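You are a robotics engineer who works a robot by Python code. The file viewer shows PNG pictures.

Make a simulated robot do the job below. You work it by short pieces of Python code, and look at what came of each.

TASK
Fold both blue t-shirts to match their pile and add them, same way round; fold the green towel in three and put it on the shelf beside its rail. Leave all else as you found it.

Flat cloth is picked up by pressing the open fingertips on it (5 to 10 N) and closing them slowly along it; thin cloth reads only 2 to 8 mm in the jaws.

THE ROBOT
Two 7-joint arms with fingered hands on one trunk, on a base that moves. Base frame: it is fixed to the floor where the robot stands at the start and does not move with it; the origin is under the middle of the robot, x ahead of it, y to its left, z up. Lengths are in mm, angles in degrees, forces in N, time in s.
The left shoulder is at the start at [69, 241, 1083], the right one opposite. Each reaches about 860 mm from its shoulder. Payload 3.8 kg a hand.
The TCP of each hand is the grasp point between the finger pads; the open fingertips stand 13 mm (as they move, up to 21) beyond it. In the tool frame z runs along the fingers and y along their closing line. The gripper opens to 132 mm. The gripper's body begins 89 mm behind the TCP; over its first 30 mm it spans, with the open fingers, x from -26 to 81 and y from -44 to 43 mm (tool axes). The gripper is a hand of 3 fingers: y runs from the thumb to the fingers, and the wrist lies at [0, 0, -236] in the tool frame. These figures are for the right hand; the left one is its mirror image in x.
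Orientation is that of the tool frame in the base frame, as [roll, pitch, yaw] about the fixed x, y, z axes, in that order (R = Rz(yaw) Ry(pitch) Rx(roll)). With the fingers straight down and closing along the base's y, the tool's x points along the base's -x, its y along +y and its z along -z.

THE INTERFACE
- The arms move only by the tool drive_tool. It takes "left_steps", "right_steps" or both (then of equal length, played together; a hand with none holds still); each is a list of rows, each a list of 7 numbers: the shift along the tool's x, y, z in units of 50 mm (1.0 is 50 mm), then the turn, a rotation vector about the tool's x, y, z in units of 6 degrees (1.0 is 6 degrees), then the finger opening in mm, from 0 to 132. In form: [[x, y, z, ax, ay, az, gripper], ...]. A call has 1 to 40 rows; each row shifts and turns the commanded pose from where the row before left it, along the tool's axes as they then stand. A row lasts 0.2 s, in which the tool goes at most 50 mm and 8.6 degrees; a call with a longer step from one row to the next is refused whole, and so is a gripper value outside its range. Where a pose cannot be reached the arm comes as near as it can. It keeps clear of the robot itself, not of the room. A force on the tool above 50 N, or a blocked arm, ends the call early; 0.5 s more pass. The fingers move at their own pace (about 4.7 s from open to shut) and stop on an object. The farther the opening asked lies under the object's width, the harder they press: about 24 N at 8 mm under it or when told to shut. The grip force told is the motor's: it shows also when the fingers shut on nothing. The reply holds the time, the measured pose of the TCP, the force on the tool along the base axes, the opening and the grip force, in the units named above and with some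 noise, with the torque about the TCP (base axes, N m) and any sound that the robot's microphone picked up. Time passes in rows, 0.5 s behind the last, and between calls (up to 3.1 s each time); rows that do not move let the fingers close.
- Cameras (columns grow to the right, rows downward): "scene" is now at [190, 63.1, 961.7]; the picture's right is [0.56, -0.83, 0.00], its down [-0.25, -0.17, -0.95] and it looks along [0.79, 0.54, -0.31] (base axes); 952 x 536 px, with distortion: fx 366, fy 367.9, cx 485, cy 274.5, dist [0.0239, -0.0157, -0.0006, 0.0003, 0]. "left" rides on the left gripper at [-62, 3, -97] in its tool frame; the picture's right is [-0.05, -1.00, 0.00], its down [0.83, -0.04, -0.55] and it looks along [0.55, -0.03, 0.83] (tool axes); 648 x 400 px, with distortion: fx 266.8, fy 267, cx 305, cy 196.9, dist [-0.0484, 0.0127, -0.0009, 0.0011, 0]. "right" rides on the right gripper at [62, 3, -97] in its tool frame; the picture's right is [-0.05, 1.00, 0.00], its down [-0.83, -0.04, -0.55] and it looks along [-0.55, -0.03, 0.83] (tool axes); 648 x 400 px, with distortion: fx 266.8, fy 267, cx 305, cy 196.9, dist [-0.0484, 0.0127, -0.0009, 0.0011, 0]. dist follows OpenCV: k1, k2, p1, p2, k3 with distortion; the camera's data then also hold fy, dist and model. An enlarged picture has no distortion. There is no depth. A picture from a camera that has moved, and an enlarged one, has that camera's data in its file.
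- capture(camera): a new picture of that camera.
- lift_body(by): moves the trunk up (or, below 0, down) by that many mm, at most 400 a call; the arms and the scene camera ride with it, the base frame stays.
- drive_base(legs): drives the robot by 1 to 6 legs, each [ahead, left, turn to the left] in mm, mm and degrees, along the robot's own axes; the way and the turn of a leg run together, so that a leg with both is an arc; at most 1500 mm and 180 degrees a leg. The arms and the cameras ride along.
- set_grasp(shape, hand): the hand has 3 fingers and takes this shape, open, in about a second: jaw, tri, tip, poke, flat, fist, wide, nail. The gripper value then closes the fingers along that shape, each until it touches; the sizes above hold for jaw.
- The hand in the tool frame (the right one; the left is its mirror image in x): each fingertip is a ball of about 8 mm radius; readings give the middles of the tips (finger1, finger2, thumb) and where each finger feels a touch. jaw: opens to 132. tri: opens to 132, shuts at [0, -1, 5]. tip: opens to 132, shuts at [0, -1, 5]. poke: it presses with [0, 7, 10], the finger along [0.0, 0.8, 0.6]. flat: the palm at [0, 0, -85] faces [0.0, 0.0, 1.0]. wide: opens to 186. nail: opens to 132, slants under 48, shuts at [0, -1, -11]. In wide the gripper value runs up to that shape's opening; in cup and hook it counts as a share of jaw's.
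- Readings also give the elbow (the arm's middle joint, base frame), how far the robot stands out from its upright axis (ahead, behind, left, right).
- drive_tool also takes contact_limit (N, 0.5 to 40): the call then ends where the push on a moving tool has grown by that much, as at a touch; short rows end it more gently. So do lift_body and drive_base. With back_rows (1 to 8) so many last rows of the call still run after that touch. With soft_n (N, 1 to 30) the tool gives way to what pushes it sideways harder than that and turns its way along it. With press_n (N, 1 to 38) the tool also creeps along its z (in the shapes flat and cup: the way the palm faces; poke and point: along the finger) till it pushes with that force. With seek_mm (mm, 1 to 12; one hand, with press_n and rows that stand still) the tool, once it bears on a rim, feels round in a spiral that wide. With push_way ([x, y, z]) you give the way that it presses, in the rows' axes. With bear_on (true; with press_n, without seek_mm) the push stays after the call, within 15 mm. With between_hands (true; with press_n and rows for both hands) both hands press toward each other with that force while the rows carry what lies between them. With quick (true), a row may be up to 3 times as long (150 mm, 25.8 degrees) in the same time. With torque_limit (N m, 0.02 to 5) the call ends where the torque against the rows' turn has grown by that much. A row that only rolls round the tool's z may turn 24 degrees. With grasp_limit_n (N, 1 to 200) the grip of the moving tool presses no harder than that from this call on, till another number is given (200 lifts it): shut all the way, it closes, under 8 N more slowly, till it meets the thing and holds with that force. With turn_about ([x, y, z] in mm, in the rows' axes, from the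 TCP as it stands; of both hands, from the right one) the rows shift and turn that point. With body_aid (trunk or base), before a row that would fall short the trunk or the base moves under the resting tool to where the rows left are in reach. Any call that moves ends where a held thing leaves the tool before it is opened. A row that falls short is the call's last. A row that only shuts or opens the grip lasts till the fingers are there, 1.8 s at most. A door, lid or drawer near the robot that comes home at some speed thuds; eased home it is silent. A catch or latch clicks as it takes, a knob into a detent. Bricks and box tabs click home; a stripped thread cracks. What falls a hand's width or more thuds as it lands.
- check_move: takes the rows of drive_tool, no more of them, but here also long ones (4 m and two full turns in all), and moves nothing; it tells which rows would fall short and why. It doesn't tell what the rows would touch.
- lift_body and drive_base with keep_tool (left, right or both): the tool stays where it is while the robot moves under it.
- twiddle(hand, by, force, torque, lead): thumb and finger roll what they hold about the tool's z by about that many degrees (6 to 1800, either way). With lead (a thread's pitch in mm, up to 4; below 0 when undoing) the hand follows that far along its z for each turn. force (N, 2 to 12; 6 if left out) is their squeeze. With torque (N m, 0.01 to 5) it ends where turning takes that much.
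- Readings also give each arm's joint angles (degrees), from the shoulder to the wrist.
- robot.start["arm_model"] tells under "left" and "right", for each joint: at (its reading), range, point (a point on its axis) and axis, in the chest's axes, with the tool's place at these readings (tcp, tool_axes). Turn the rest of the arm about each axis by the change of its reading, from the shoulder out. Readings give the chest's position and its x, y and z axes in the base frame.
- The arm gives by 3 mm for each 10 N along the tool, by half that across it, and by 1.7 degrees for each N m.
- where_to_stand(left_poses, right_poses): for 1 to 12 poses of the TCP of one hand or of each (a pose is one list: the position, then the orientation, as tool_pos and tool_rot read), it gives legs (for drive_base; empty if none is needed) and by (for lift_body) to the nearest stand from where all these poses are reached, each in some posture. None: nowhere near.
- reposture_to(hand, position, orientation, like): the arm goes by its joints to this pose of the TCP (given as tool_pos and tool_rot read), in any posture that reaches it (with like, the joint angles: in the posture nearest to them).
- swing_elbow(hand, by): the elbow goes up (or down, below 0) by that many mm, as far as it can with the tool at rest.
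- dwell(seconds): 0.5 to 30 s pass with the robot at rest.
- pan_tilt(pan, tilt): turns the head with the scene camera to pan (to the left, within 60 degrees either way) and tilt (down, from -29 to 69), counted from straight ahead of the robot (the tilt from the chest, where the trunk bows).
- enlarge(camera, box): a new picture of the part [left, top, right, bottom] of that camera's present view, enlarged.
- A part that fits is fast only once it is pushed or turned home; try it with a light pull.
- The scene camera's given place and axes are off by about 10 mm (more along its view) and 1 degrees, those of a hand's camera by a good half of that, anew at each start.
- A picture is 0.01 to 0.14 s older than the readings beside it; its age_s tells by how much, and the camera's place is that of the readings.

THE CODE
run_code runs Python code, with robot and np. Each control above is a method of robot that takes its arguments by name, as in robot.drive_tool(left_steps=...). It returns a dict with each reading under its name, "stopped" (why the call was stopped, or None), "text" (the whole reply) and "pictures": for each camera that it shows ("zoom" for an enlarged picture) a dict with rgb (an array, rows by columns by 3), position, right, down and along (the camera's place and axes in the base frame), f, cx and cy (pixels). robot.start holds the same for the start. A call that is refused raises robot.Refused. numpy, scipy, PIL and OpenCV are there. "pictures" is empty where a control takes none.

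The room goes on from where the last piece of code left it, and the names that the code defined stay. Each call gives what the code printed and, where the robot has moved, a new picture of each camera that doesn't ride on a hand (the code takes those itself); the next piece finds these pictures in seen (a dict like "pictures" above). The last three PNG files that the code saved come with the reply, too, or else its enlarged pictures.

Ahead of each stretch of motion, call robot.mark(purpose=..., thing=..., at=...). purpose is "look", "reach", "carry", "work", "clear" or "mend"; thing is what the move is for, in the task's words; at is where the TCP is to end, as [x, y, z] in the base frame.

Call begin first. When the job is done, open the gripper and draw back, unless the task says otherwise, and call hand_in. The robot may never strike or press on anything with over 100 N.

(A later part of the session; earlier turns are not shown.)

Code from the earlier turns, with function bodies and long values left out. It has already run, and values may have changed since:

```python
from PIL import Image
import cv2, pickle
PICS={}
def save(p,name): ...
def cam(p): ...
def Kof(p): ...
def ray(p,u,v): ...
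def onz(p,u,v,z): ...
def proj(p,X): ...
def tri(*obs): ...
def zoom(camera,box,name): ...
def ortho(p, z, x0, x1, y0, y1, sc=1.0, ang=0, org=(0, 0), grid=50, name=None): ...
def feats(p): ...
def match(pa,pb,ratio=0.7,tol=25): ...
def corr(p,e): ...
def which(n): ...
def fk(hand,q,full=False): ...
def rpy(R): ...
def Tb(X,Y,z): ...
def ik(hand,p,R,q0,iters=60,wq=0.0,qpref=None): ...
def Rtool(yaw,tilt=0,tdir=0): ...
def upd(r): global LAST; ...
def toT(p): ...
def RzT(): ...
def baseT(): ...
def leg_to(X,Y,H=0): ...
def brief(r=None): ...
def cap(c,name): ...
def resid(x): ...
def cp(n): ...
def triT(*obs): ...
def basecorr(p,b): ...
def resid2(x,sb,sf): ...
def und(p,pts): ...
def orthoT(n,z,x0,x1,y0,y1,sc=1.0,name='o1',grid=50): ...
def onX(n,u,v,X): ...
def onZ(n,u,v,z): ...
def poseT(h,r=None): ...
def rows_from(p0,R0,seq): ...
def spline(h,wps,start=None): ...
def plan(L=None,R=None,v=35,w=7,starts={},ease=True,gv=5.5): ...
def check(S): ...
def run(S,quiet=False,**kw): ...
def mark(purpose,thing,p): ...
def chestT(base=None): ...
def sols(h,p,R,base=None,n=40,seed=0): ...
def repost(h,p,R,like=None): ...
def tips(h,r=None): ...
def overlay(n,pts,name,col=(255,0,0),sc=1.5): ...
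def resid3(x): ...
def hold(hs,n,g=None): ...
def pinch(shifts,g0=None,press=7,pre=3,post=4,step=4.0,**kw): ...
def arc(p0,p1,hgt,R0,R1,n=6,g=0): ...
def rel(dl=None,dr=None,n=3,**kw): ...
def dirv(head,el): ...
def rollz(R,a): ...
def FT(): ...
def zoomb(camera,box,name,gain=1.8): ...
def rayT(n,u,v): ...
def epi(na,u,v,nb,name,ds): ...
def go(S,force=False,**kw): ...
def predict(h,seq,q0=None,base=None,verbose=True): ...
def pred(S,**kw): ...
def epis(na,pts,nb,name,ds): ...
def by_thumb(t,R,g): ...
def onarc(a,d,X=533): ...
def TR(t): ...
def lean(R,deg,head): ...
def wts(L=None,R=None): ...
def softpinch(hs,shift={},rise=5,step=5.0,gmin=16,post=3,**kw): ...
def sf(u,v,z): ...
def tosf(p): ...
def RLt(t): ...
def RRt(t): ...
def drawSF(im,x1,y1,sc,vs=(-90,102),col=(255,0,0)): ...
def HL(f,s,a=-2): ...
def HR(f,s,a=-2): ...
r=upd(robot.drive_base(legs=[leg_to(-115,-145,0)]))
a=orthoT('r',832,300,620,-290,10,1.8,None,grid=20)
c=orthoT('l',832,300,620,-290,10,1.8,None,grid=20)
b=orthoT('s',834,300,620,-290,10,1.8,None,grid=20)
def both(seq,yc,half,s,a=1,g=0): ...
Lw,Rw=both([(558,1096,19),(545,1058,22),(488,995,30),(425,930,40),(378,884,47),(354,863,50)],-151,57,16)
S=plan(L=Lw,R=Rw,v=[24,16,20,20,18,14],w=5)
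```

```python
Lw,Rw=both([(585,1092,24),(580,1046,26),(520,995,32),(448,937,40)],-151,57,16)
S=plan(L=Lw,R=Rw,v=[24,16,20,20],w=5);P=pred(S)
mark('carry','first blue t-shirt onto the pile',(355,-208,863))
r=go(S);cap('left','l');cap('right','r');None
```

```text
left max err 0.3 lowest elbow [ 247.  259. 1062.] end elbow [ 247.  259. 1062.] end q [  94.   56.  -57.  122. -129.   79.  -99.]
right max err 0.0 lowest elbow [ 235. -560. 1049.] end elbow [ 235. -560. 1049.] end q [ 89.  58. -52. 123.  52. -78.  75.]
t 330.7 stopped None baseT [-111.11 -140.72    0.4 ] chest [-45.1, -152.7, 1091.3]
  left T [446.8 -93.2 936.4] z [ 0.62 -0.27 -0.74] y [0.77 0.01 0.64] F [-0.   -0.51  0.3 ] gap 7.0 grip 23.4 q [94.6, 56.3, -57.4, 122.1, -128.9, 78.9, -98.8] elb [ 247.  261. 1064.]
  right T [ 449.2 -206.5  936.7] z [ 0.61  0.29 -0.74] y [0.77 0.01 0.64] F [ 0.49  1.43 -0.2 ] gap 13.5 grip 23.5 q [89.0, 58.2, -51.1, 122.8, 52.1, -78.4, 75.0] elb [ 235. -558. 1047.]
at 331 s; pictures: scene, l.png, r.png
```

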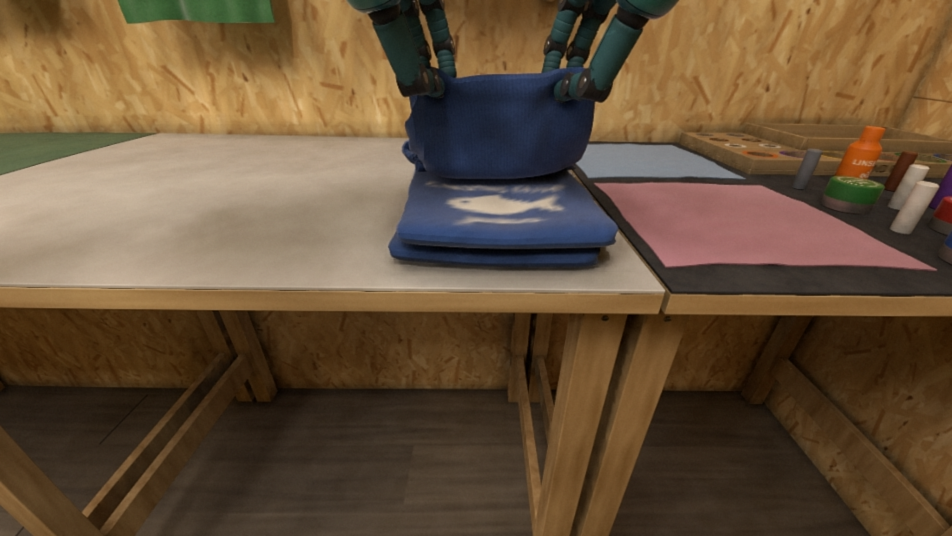

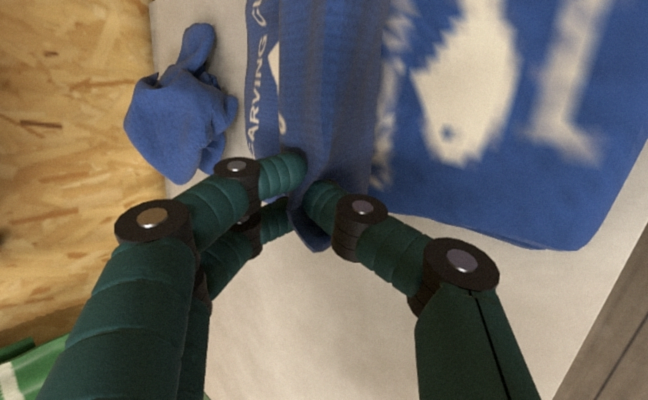

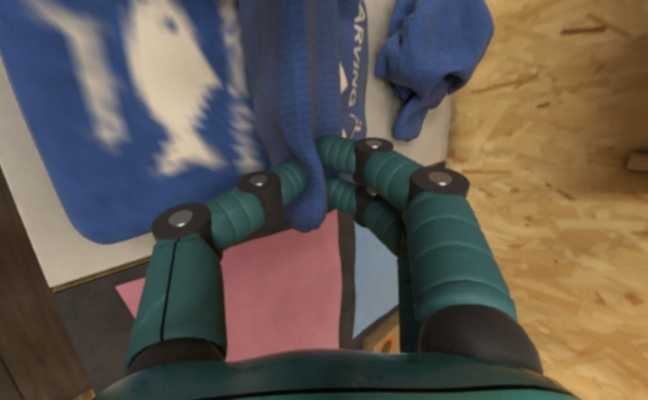

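```python
Lw,Rw=both([(392,892,46),(354,864,50)],-152,56,16)
S=plan(L=Lw,R=Rw,v=[20,16],w=5);P=pred(S)
r=go(S);cap('left','l');cap('right','r');cap('scene','s');None
```

```text
left max err 0.0 lowest elbow [232. 260. 993.] end elbow [232. 260. 993.] end q [  83.   52.  -70.  142. -162.   90.  -83.]
right max err 0.3 lowest elbow [ 158. -547.  885.] end elbow [ 158. -547.  885.] end q [ 57.  44. -42. 143.  16. -92.  69.]
t 332.9 stopped None baseT [-111.11 -140.72    0.4 ] chest [-45.2, -152.7, 1091.6]
  left T [353.7 -96.  864.9] z [ 0.74 -0.26 -0.62] y [0.64 0.01 0.77] F [ 1.04 -0.41  0.9 ] gap 6.5 grip 24.4 q [82.6, 52.2, -69.5, 141.9, -161.4, 90.2, -83.4] elb [232. 259. 994.]
  right T [ 355.  -208.1  864.7] z [ 0.73  0.29 -0.62] y [0.65 0.01 0.76] F [0.96 1.23 0.  ] gap 12.5 grip 24.0 q [74.5, 56.7, -61.4, 143.7, 19.5, -85.7, 88.9] elb [ 203. -572.  979.]
at 333 s; pictures: scene, l.png, r.png, s.png
```

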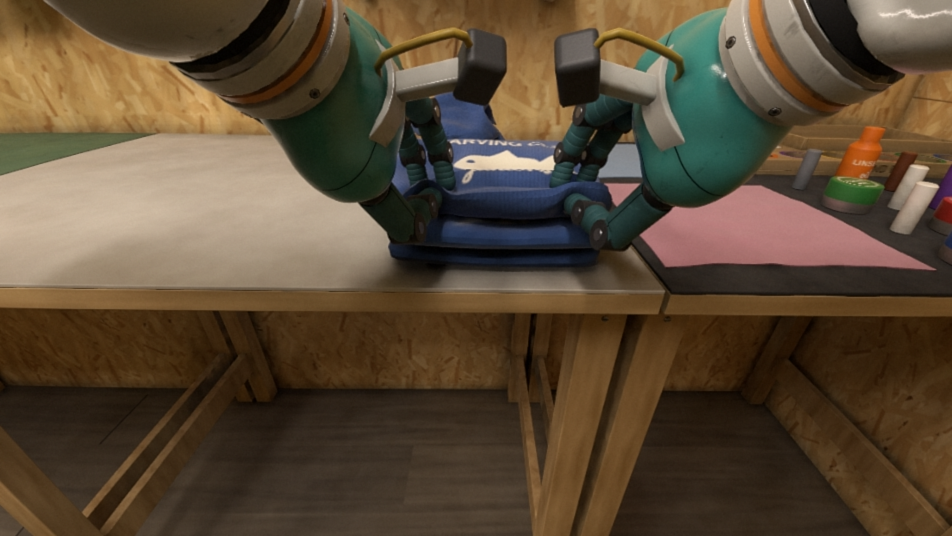

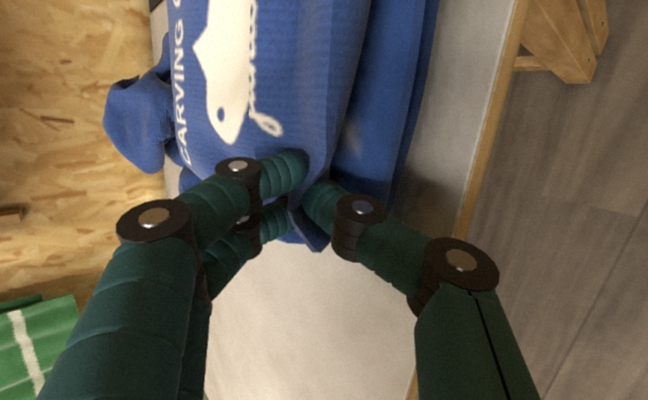

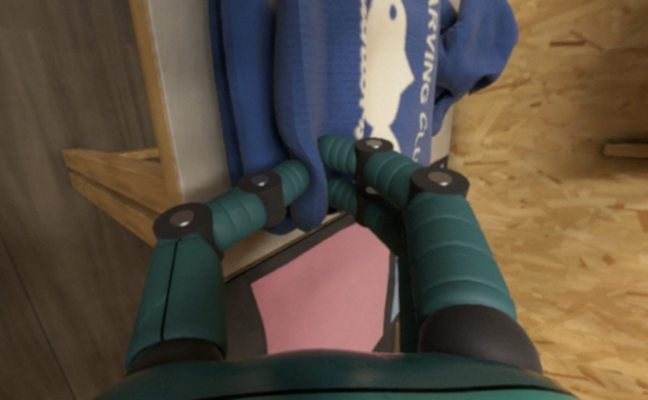

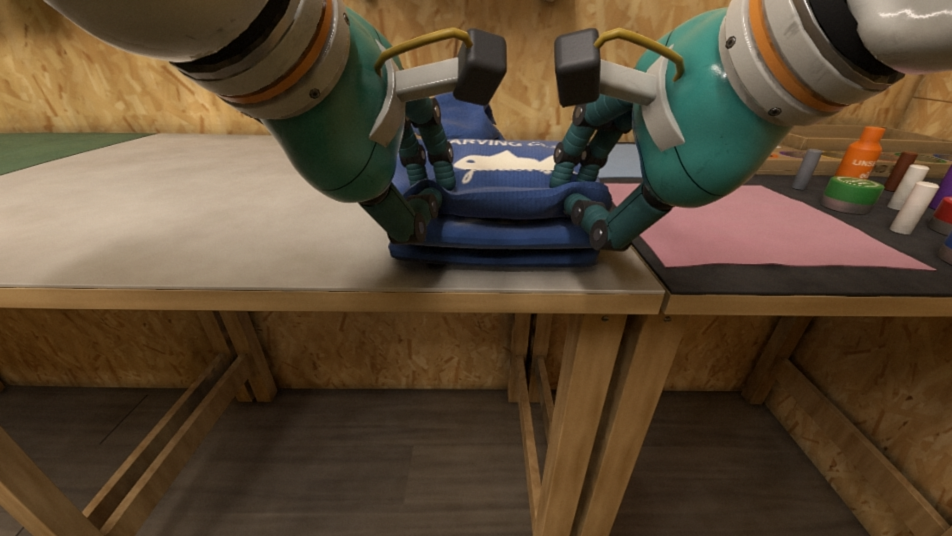

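```python
Lw,Rw=both([(354,862,48,28,56),(344,868,40,46,60),(338,912,27,56,70),(400,990,20,62,85),(500,1030,16,66,95)],-152,56,16)
S=plan(L=Lw,R=Rw,v=30,w=6,gv=6);P=pred(S)
mark('clear','first blue t-shirt',Rw[-1][0])
r=go(S);cap('left','l');cap('right','r');cap('scene','s')
a=orthoT('r',860,300,640,-290,10,1.8,None,grid=20);c=orthoT('l',860,300,640,-290,10,1.8,None,grid=20)
Image.fromarray(np.clip(np.concatenate([a,c],1)*1.3,0,255).astype(np.uint8)).save('o1.png')
```

```text
left max err 0.1 lowest elbow [231. 260. 994.] end elbow [ 267.  223. 1126.] end q [ 108.   52.  -49.   86.  -94.   92. -124.]
right max err 0.2 lowest elbow [ 168. -555.  903.] end elbow [ 276. -482. 1064.] end q [  97.   43.  -26.   85.   72. -108.   48.]
t 337.1 stopped None baseT [-111.11 -140.72    0.4 ] chest [-45.5, -152.9, 1092.2]
  left T [ 498.3  -56.8 1029.9] z [ 0.27 -0.27 -0.92] y [0.96 0.02 0.28] F [ 0.33  0.14 -0.3 ] gap 64.5 grip 0.1 q [107.7, 52.1, -48.3, 86.1, -94.2, 92.3, -124.1] elb [ 267.  224. 1124.]
  right T [ 500.3 -246.8 1030.5] z [ 0.26  0.28 -0.92] y [0.96 0.02 0.28] F [0.04 0.71 0.  ] gap 64.5 grip 0.1 q [104.7, 53.3, -43.7, 85.9, 85.1, -94.7, 51.3] elb [ 263. -515. 1113.]
at 337 s; pictures: scene, r.png, s.png, o1.png
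```

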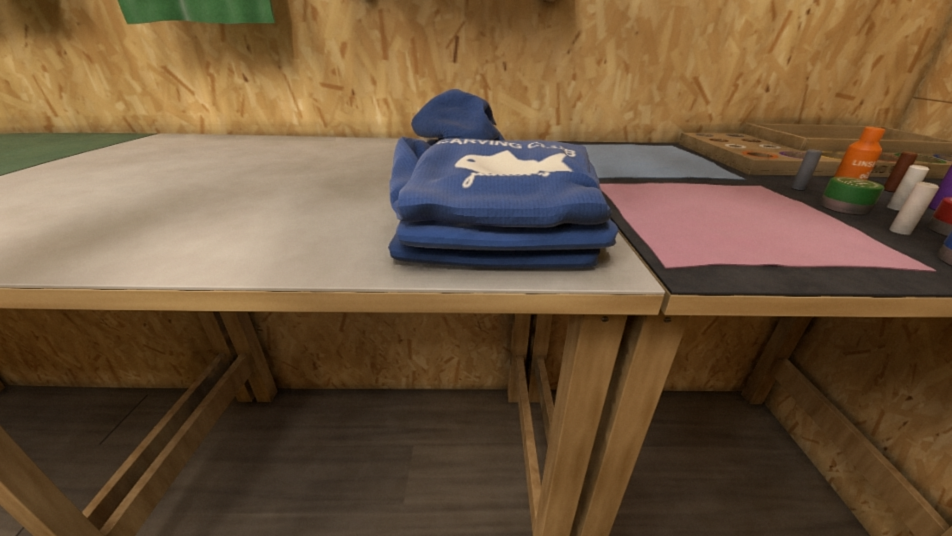

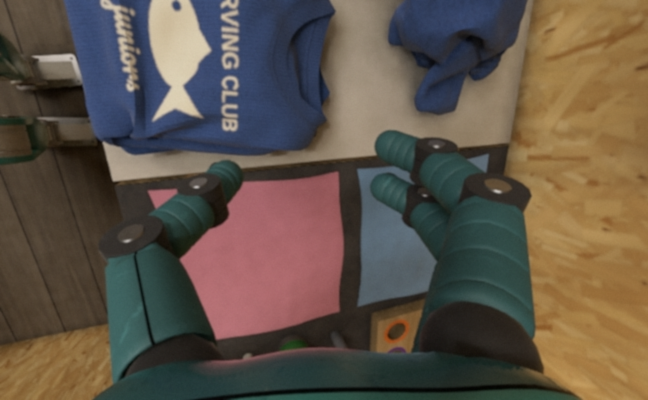

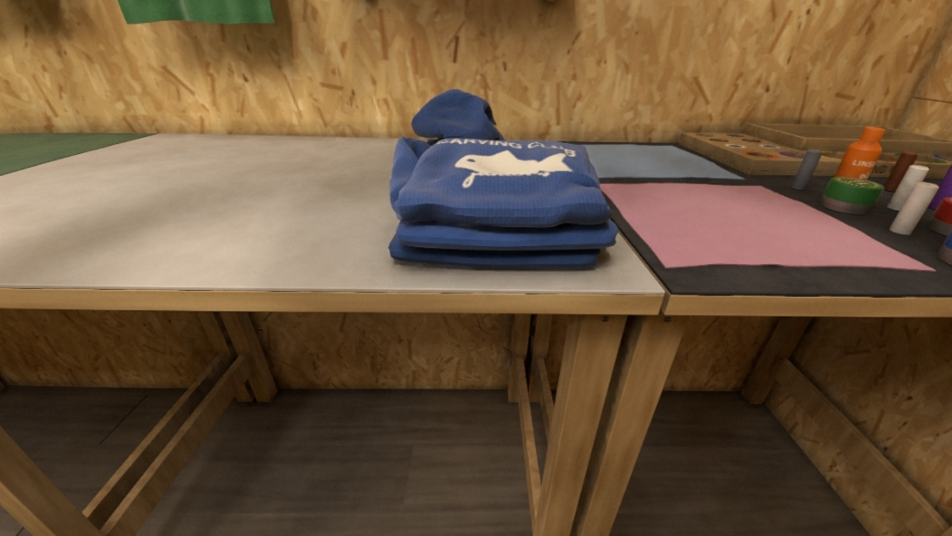

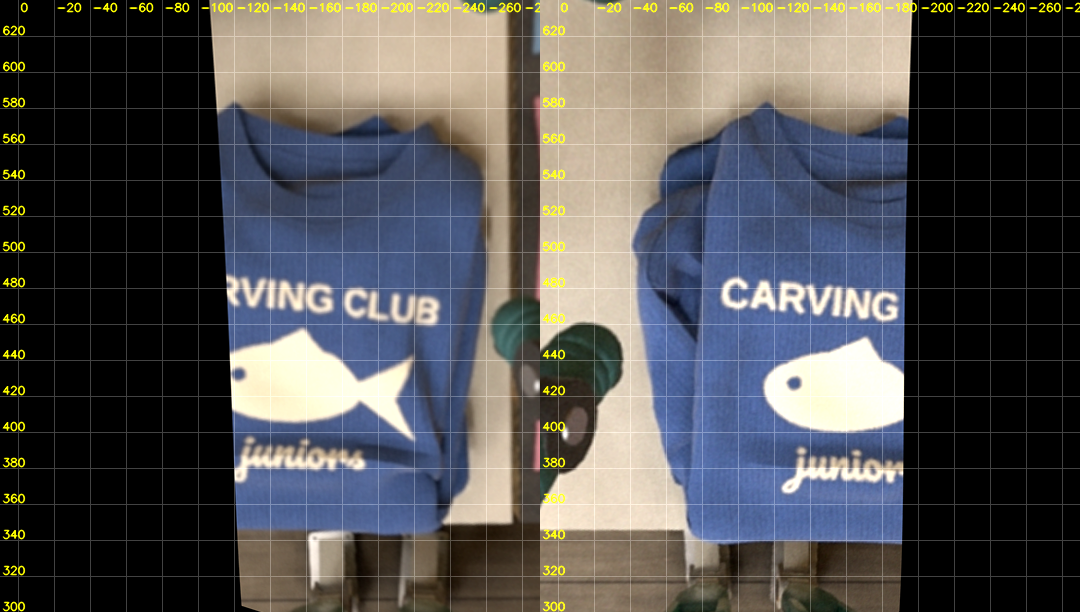

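```python
zoomb('scene',[360,70,650,280],'zs',1.8);zoomb('left',[0,0,648,400],'zl',1.6);zoomb('right',[370,0,560,140],'zr',2.0);None
```

```text
at 337 s; pictures: zs.png, zl.png, zr.png
```

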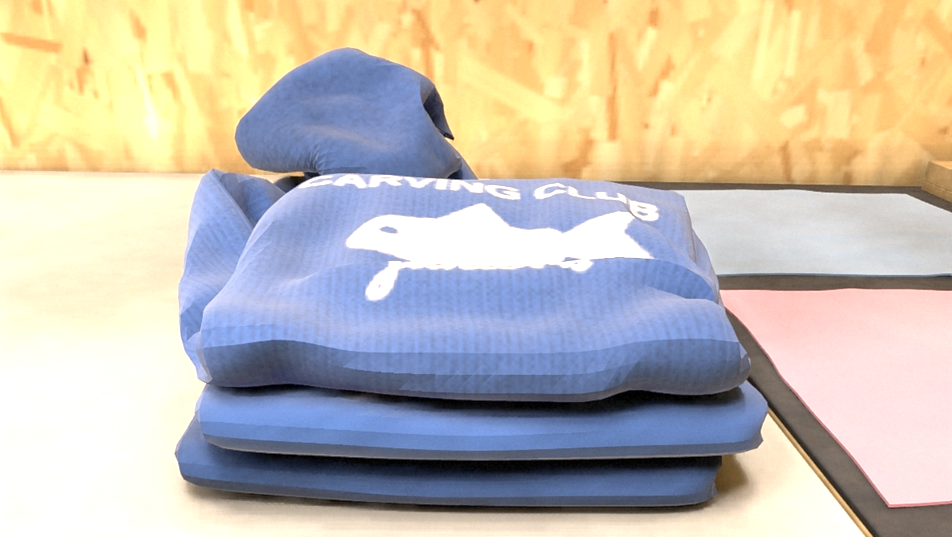

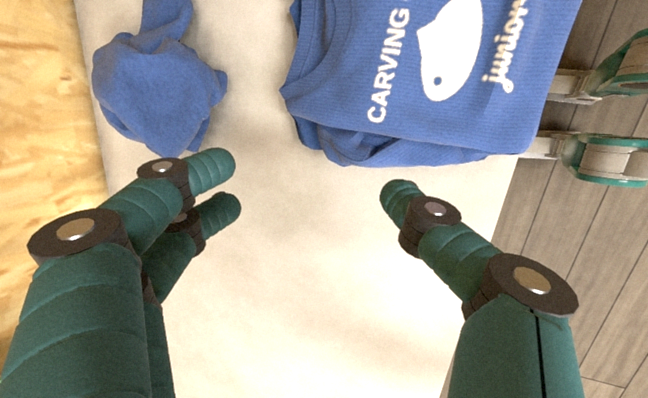

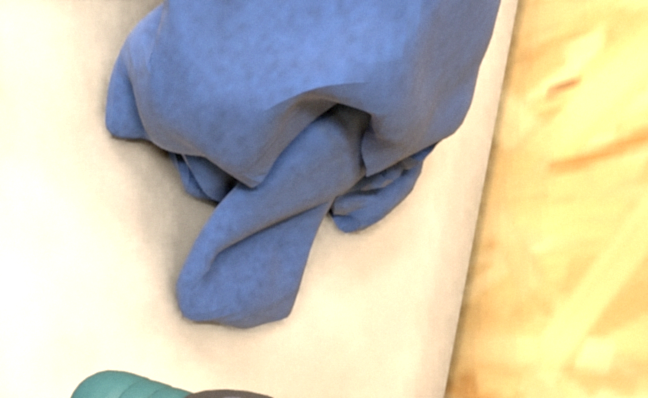

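```python
zoomb('left',[75,0,250,170],'zl',2.0);zoomb('scene',[395,75,525,150],'zs',2.2);zoomb('right',[380,0,540,125],'zr',2.3);None
```

```text
at 337 s; pictures: zl.png, zs.png, zr.png
```

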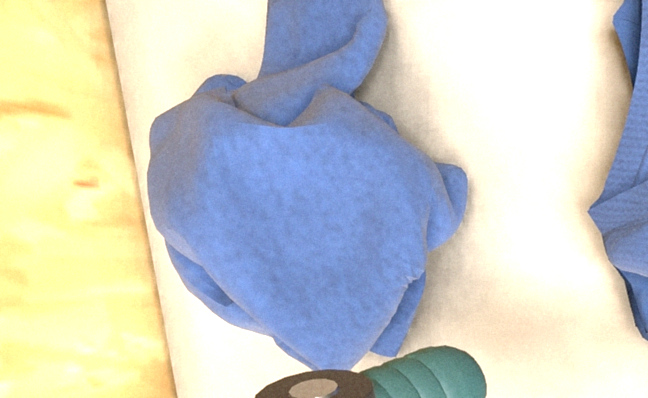

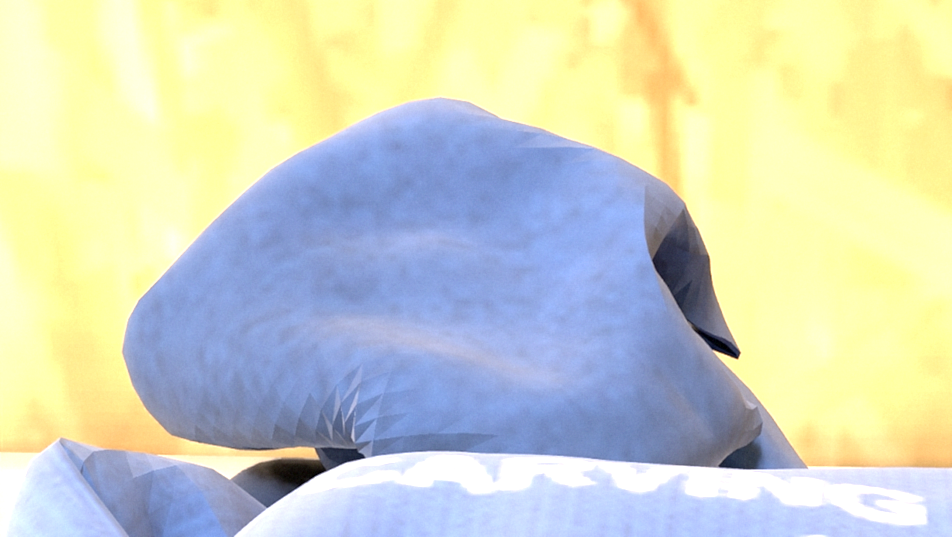

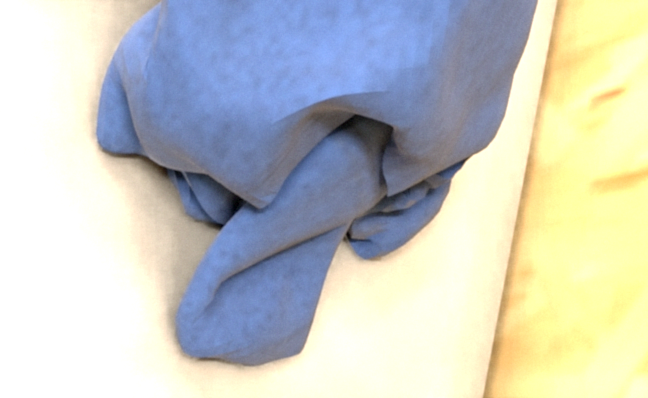

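```python
import os,glob
print(list(PICS.keys()));print(sorted(glob.glob('*.png')),os.getcwd())
print(robot.start.keys())
Image.fromarray(np.asarray(robot.start['pictures']['scene']['rgb']).astype(np.uint8)).save('st0.png')
```

```text
['s0', 's1', 'left0', 'right0', 'z1', 'z2', 'z3', 's2', 's3', 'left1', 'right1', 'left2', 'left3', 'right3', 's4', 'left4', 'right4', 's5', 'left5', 'right5', 's6', 'left6', 'left7', 'left8', 'left9', 'right9', 's7', 's8', 's9', 'cA', 'right10', 's10', 'right11', 's11', 'right12', 's12', 'left11', 's13', 'left12', 'right13', 's14', 'left13', 'left14', 'right14', 's', 'l', 'r', 'zl', 'zr', 'zs']
['cmp.png', 'l.png', 'left0.png', 'left1.png', 'left11.png', 'left12.png', 'left13.png', 'left14.png', 'left2.png', 'left3.png', 'left4.png', 'left5.png', 'left6.png', 'left7.png', 'left8.png', 'left9.png', 'o1.png', 'o2.png', 'ov_left.png', 'ov_right.png', 'ov_s.png', 'r.png', 'right0.png', 'right1.png', 'right10.png', 'right11.png', 'right12.png', 'right13.png', 'right14.png', 'right3.png', 'right4.png', 'right5.png', 'right9.png', 's.png', 's0.png', 's1.png', 's10.png', 's11.png', 's12.png', 's13.png', 's14.png', 's2.png', 's3.png', 's4.png', 's5.png', 's6.png', 's7.png', 's8.png', 's9.png', 'z1.png', 'z1e.png', 'z2.png', 'z2e.png', 'z3.png', 'zl.png', 'zr.png', 'zs.png'] /workdir/runs/start0
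dict_keys(['stopped', 'text', 't', 'left_tool_pos', 'left_tool_rot', 'left_force', 'left_wrist_torque', 'left_finger_gap', 'left_grip_force', 'left_shape', 'left_fingertips', 'left_joint angles', 'left_elbow', 'right_tool_pos', 'right_tool_rot', 'right_force', 'right_wrist_torque', 'right_finger_gap', 'right_grip_force', 'right_shape', 'right_fingertips', 'right_joint angles', 'right_elbow', 'trunk travel left (down, up)', 'robot x, y, heading', 'stands out', 'chest position', 'chest axes', 'head pan, tilt', 'pictures', 'arm_model'])
at 337 s; pictures: st0.png
```

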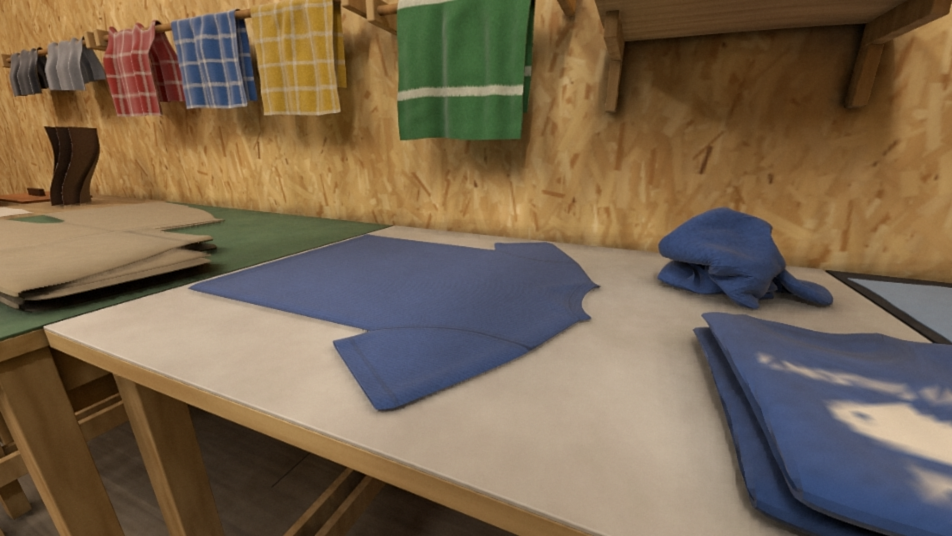

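```python
def sheet(names,out,w=640):
    ims=[cv2.resize(np.asarray(PICS[n]['rgb']).astype(np.uint8),(w,int(w*0.58))) for n in names]
    for n,i in zip(names,ims): cv2.putText(i,n,(5,20),0,0.7,(255,0,0),2)
    while len(ims)%2: ims.append(ims[0]*0)
    Image.fromarray(np.concatenate([np.concatenate(ims[i:i+2],1) for i in range(0,len(ims),2)],0)).save(out)
sheet(['s1','s2','s3','s4','left0','right0'],'o1.png');sheet(['s5','s6','s7','left1','right1','z1'],'o2.png')
```

```text
at 337 s; pictures: o1.png, o2.png
```

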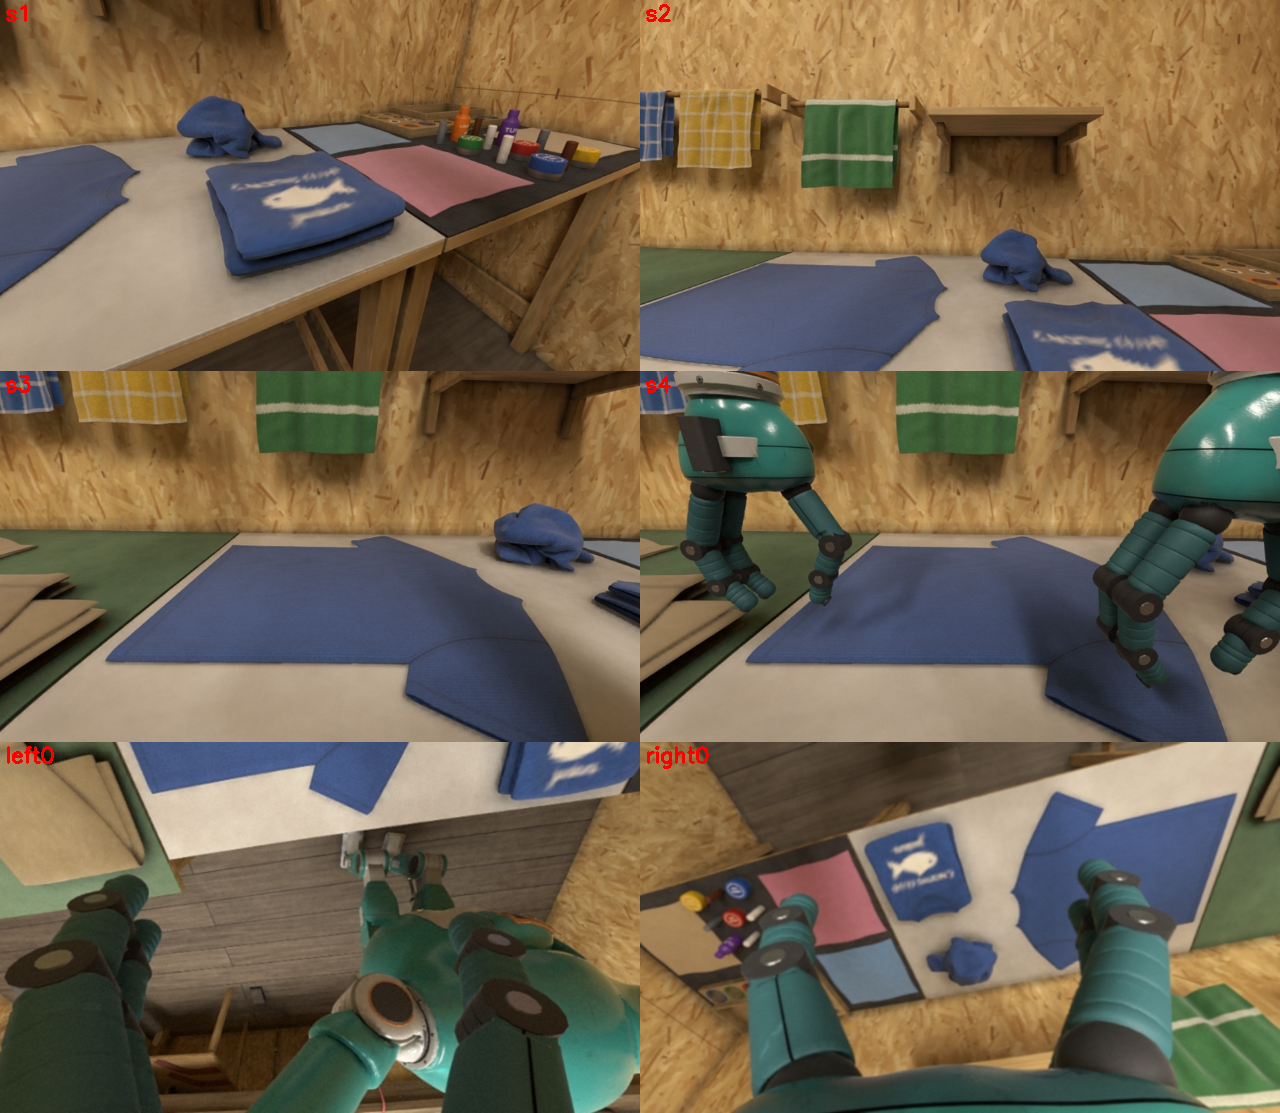

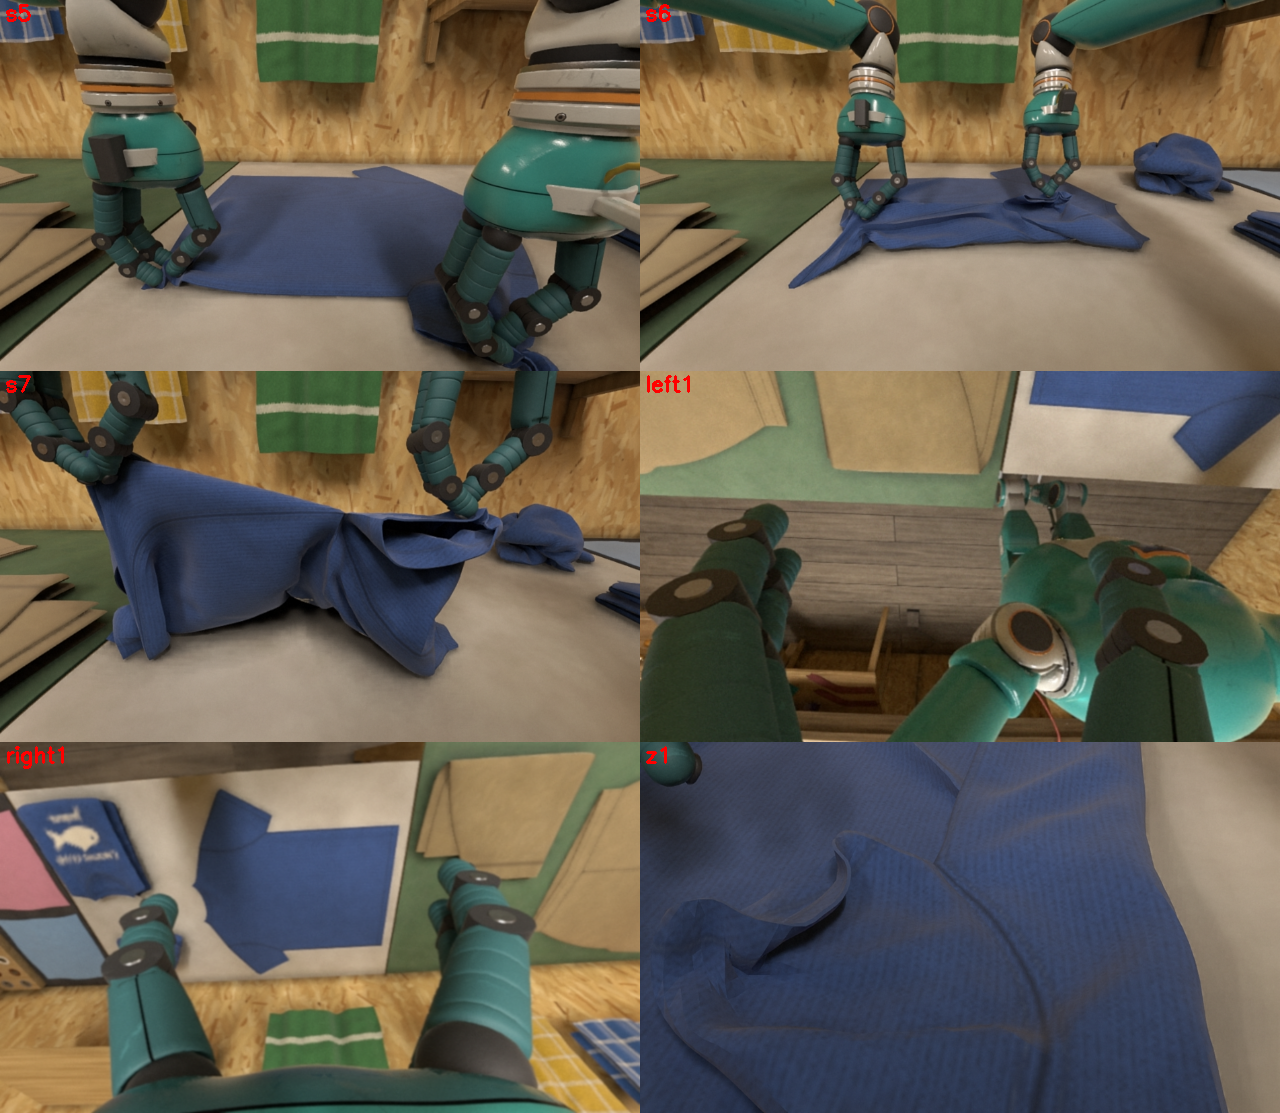

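```python
print(triT(('zr',265,207),('zl',325,88),('zs',757,412)))
print(triT(('zr',390,192),('zl',222,103),('zs',738,355)))
print(triT(('zr',350,94),('zl',285,127),('zs',645,188)))
print(triT(('zr',100,150),('zl',465,170)))
print(triT(('zl',410,278),('zs',350,430)))
a=orthoT('zr',870,650,920,-260,20,2,None,grid=20);c=orthoT('zl',870,650,920,-260,20,2,None,grid=20)
Image.fromarray(np.clip(np.concatenate([a,c],1)*1.8,0,255).astype(np.uint8)).save('o1.png')
```

```text
(array([ 731., -164.,  852.]), [1.8, 2.5, 3.8])
(array([ 793., -159.,  855.]), [2.9, 2.5, 1.0])
(array([ 714., -138.,  900.]), [3.1, 2.8, 4.4])
(array([ 680., -137.,  809.]), [0.1, 0.1])
(array([685., -74., 855.]), [4.0, 4.0])
at 337 s; pictures: o1.png
```

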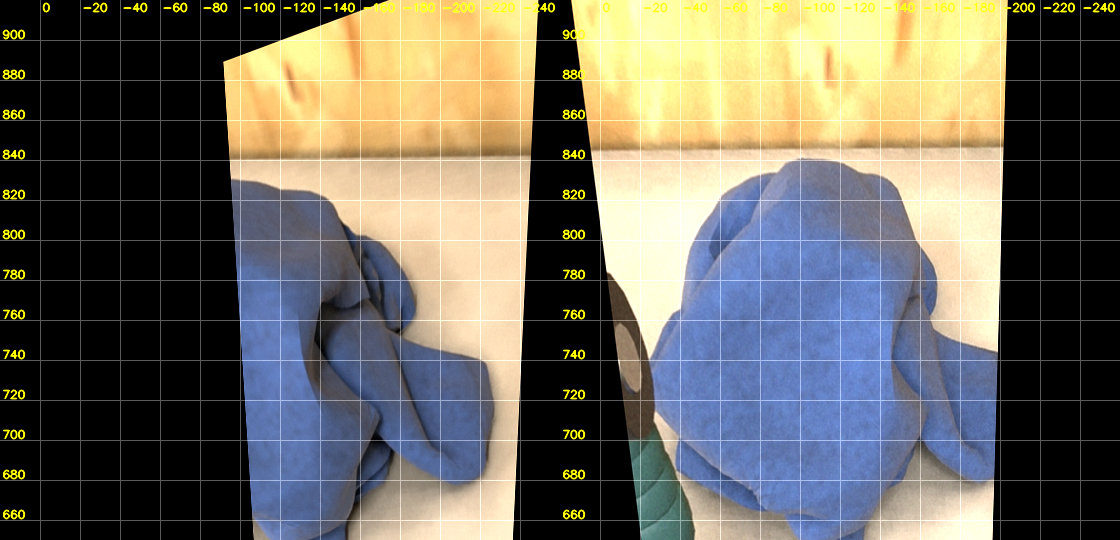

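```python
mark('reach','second blue t-shirt',(690,-125,855))
r=upd(robot.drive_base(legs=[leg_to(50,-30,0)]));brief(r)
cap('scene','s');cap('left','l');cap('right','r');None
```

```text
t 338.5 stopped None baseT [ 49.96 -28.95  -0.6 ] chest [95.7, -11.0, 1092.2]
  left T [ 664.9   49.9 1028.3] z [ 0.26 -0.28 -0.92] y [0.96 0.01 0.27] F [ 0.43  0.12 -0.1 ] gap 64.5 grip 0.0 q [107.8, 52.1, -48.3, 86.0, -94.1, 92.5, -124.1] elb [ 434.  330. 1124.]
  right T [ 665.6 -140.6 1029.3] z [ 0.26  0.28 -0.92] y [0.96 0.01 0.28] F [0.24 0.67 0.1 ] gap 64.5 grip 0.1 q [104.7, 53.4, -43.7, 86.0, 85.0, -94.7, 51.4] elb [ 425. -409. 1114.]
at 339 s; pictures: scene, s.png, l.png, r.png
```

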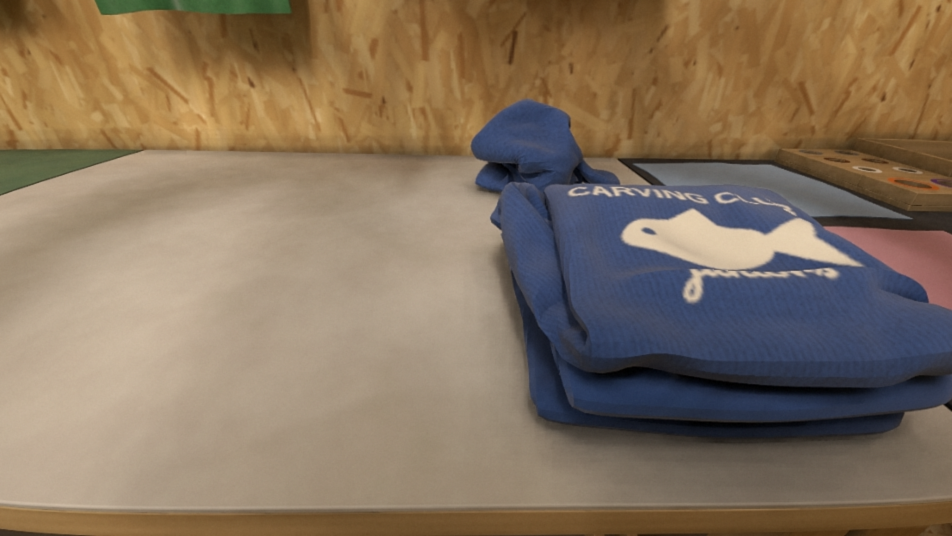

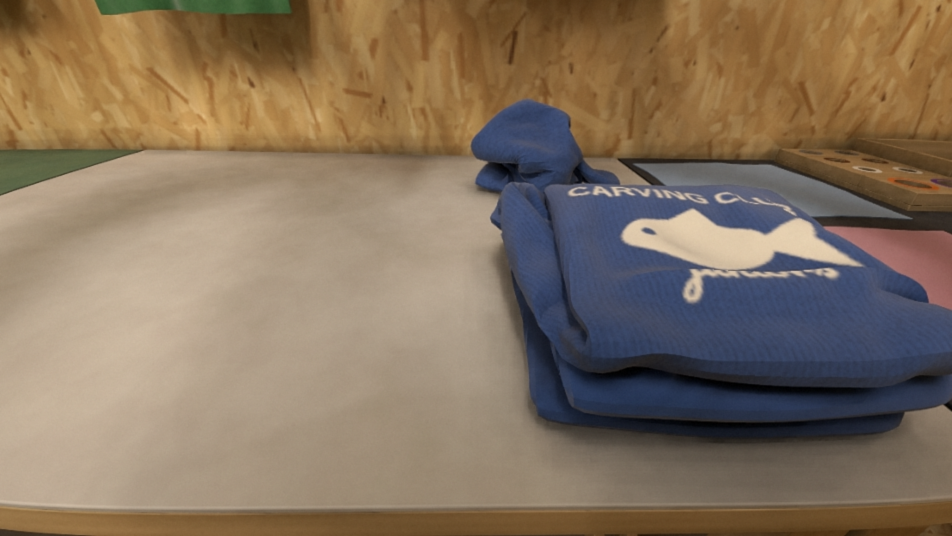

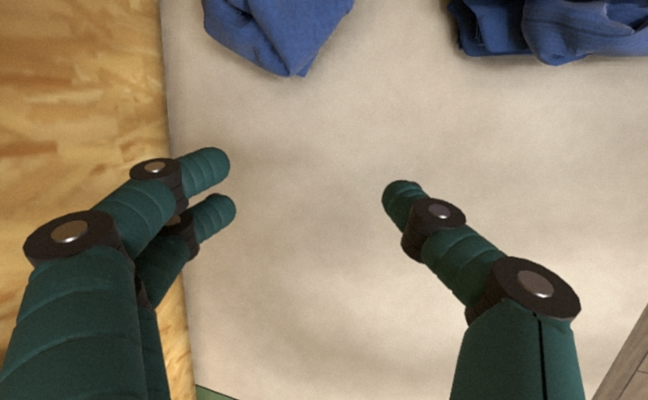

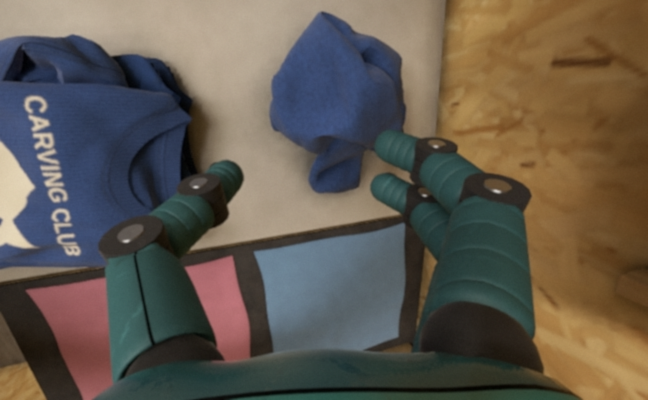

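```python
zoomb('scene',[455,88,635,200],'zs',2.6);zoomb('right',[230,0,450,200],'zr',2.4);zoomb('left',[190,0,370,100],'zl',2.4);None
```

```text
at 339 s; pictures: zs.png, zr.png, zl.png
```

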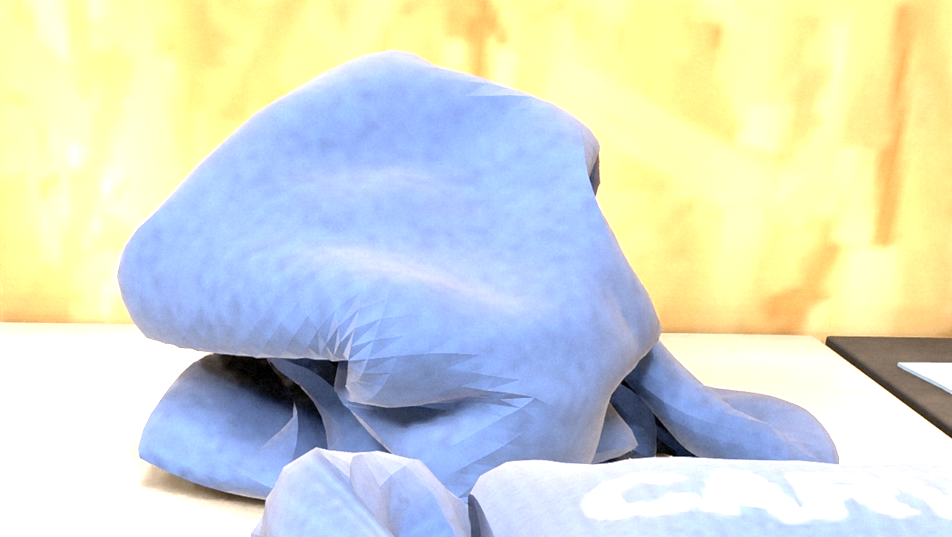

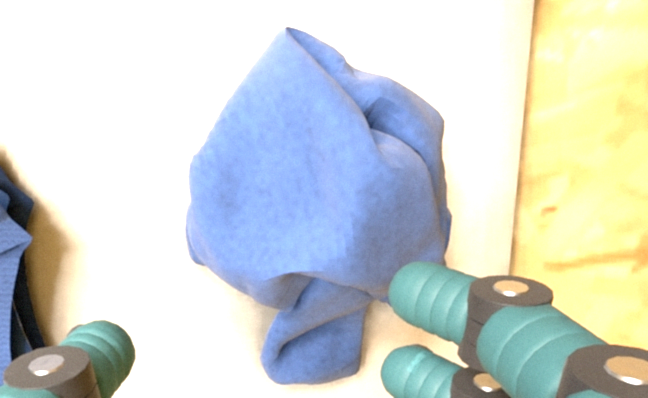

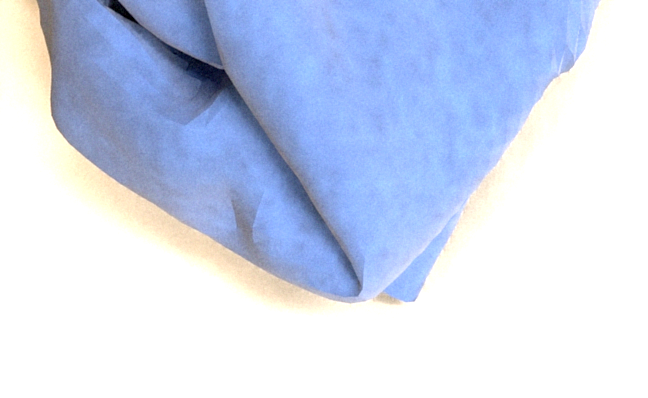

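```python
RL=HL(28,14,0)
tg=np.array([690,-127,826.]);pre=tg-RL[:,2]*60
Lw=[((655,-30,985),HL(22,15,0),60),(pre,RL,52)]
Rw=[((600,-230,1045),HR(25,14,0),60),((540,-290,1070),HR(38,14,0),56)]
S=plan(L=Lw,R=Rw,v=32);P=pred(S)
mark('reach','shoulder of the second blue t-shirt',tg)
r=go(S);cap('left','l');cap('scene','s');zoomb('scene',[455,88,635,200],'zs',2.0);None
```

```text
left max err 0.2 lowest elbow [ 459.  226. 1049.] end elbow [ 459.  226. 1049.] end q [ 102.   31.  -64.   87. -123.   76. -105.]
right max err 0.1 lowest elbow [ 401. -451. 1111.] end elbow [ 217. -570. 1169.] end q [ 73. 102. -18. 129.  95. -70.  53.]
t 340.8 stopped None baseT [ 50.3  -29.32  -0.6 ] chest [93.9, -13.5, 1091.7]
  left T [ 661.4 -114.3  878.5] z [ 0.46 -0.24 -0.86] y [ 0.88 -0.    0.47] F [ 0.55 -0.31  0.1 ] gap 52.5 grip 0.0 q [102.7, 30.8, -64.5, 87.0, -122.8, 76.1, -105.3] elb [ 457.  224. 1052.]
  right T [ 537.6 -291.9 1070.6] z [ 0.6   0.24 -0.76] y [ 0.79 -0.    0.62] F [ 0.41  1.04 -0.1 ] gap 56.7 grip 0.1 q [73.7, 101.7, -18.3, 128.8, 94.8, -70.2, 52.9] elb [ 215. -572. 1168.]
at 341 s; pictures: scene, l.png, s.png, zs.png
```

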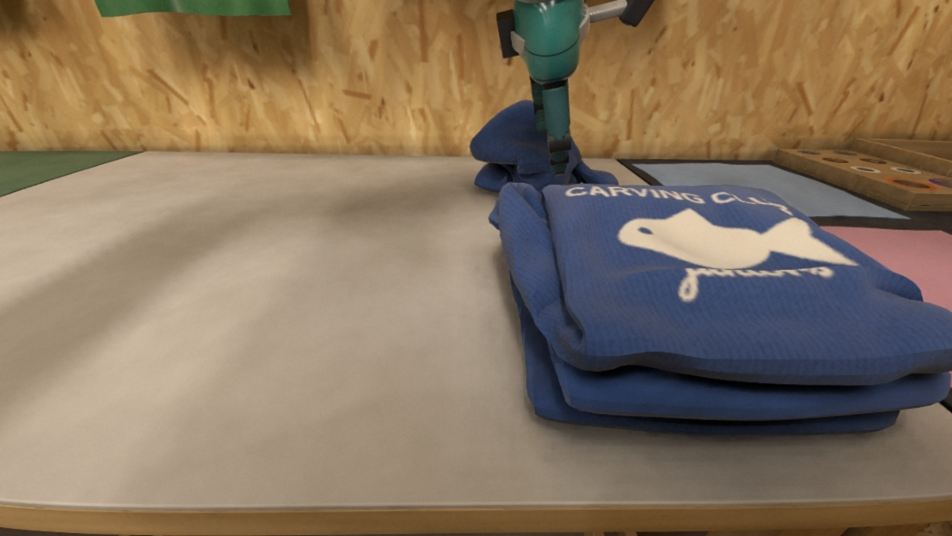

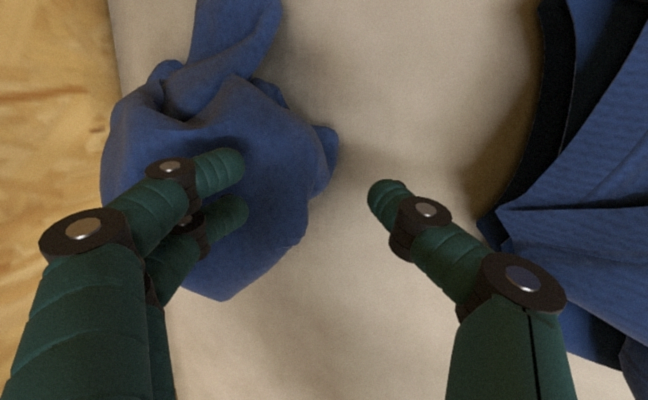

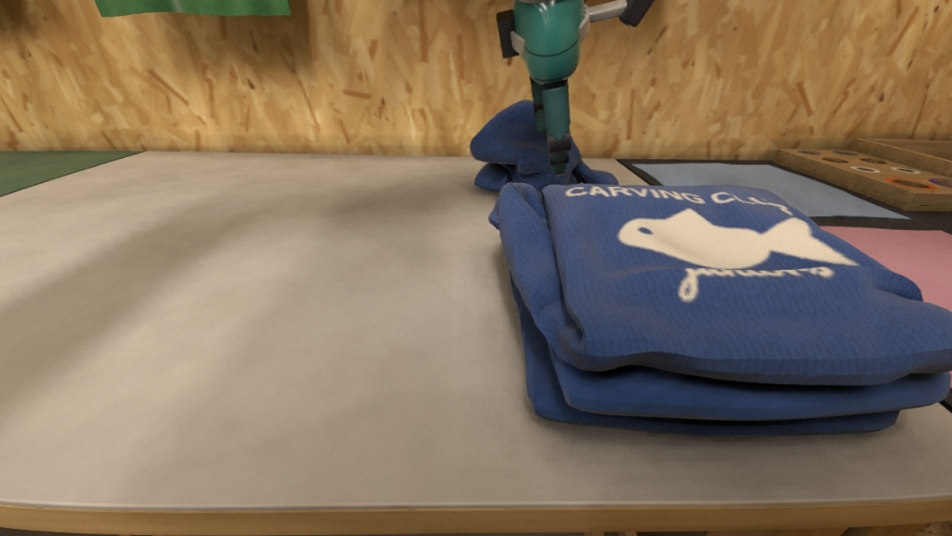

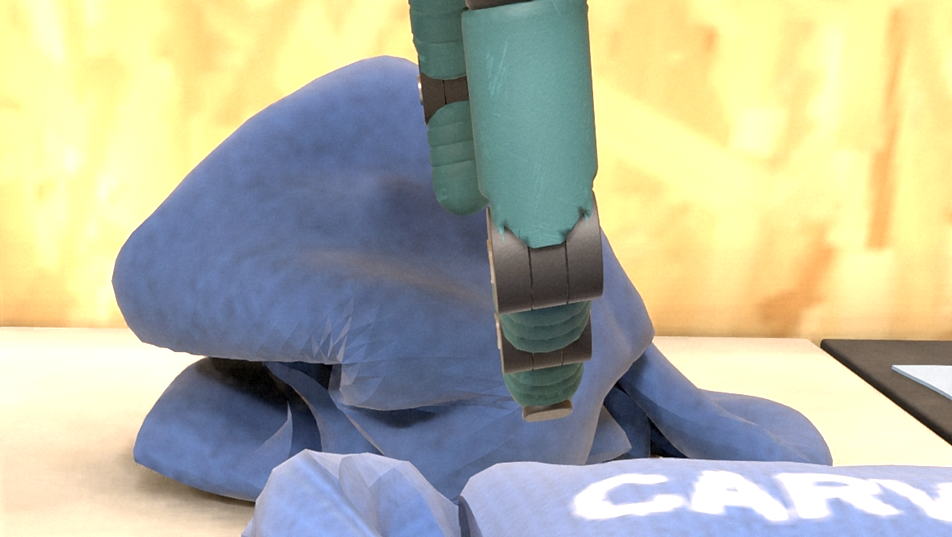

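```python
zoomb('left',[170,50,400,270],'zl',2.2)
print(onZ('l',335,130,808),onZ('l',339,150,808),onZ('l',322,192,808),tips('left'))
print(triT(('l',302,238),('zs',340,385)));print(triT(('l',236,76),('zs',652,335)))
R=poseT('left')[1];overlay('l',[tg+R@np.array([0,-35,4.5]),tg+R@np.array([12,35,4.5]),tg+R@np.array([-12,35,4.5]),tg],'o1',sc=2)
```

```text
[ 678.3 -137.6  808. ] [ 674.2 -125.   808. ] [684.  -93.4 808. ] [[ 692.02 -127.4   892.53]
 [ 694.69 -104.6   887.51]
 [ 631.99 -115.06  858.57]]
(array([680., -72., 846.]), [2.5, 2.5])
(array([ 727., -163.,  849.]), [3.8, 3.8])
at 341 s; pictures: zl.png, o1.png
```

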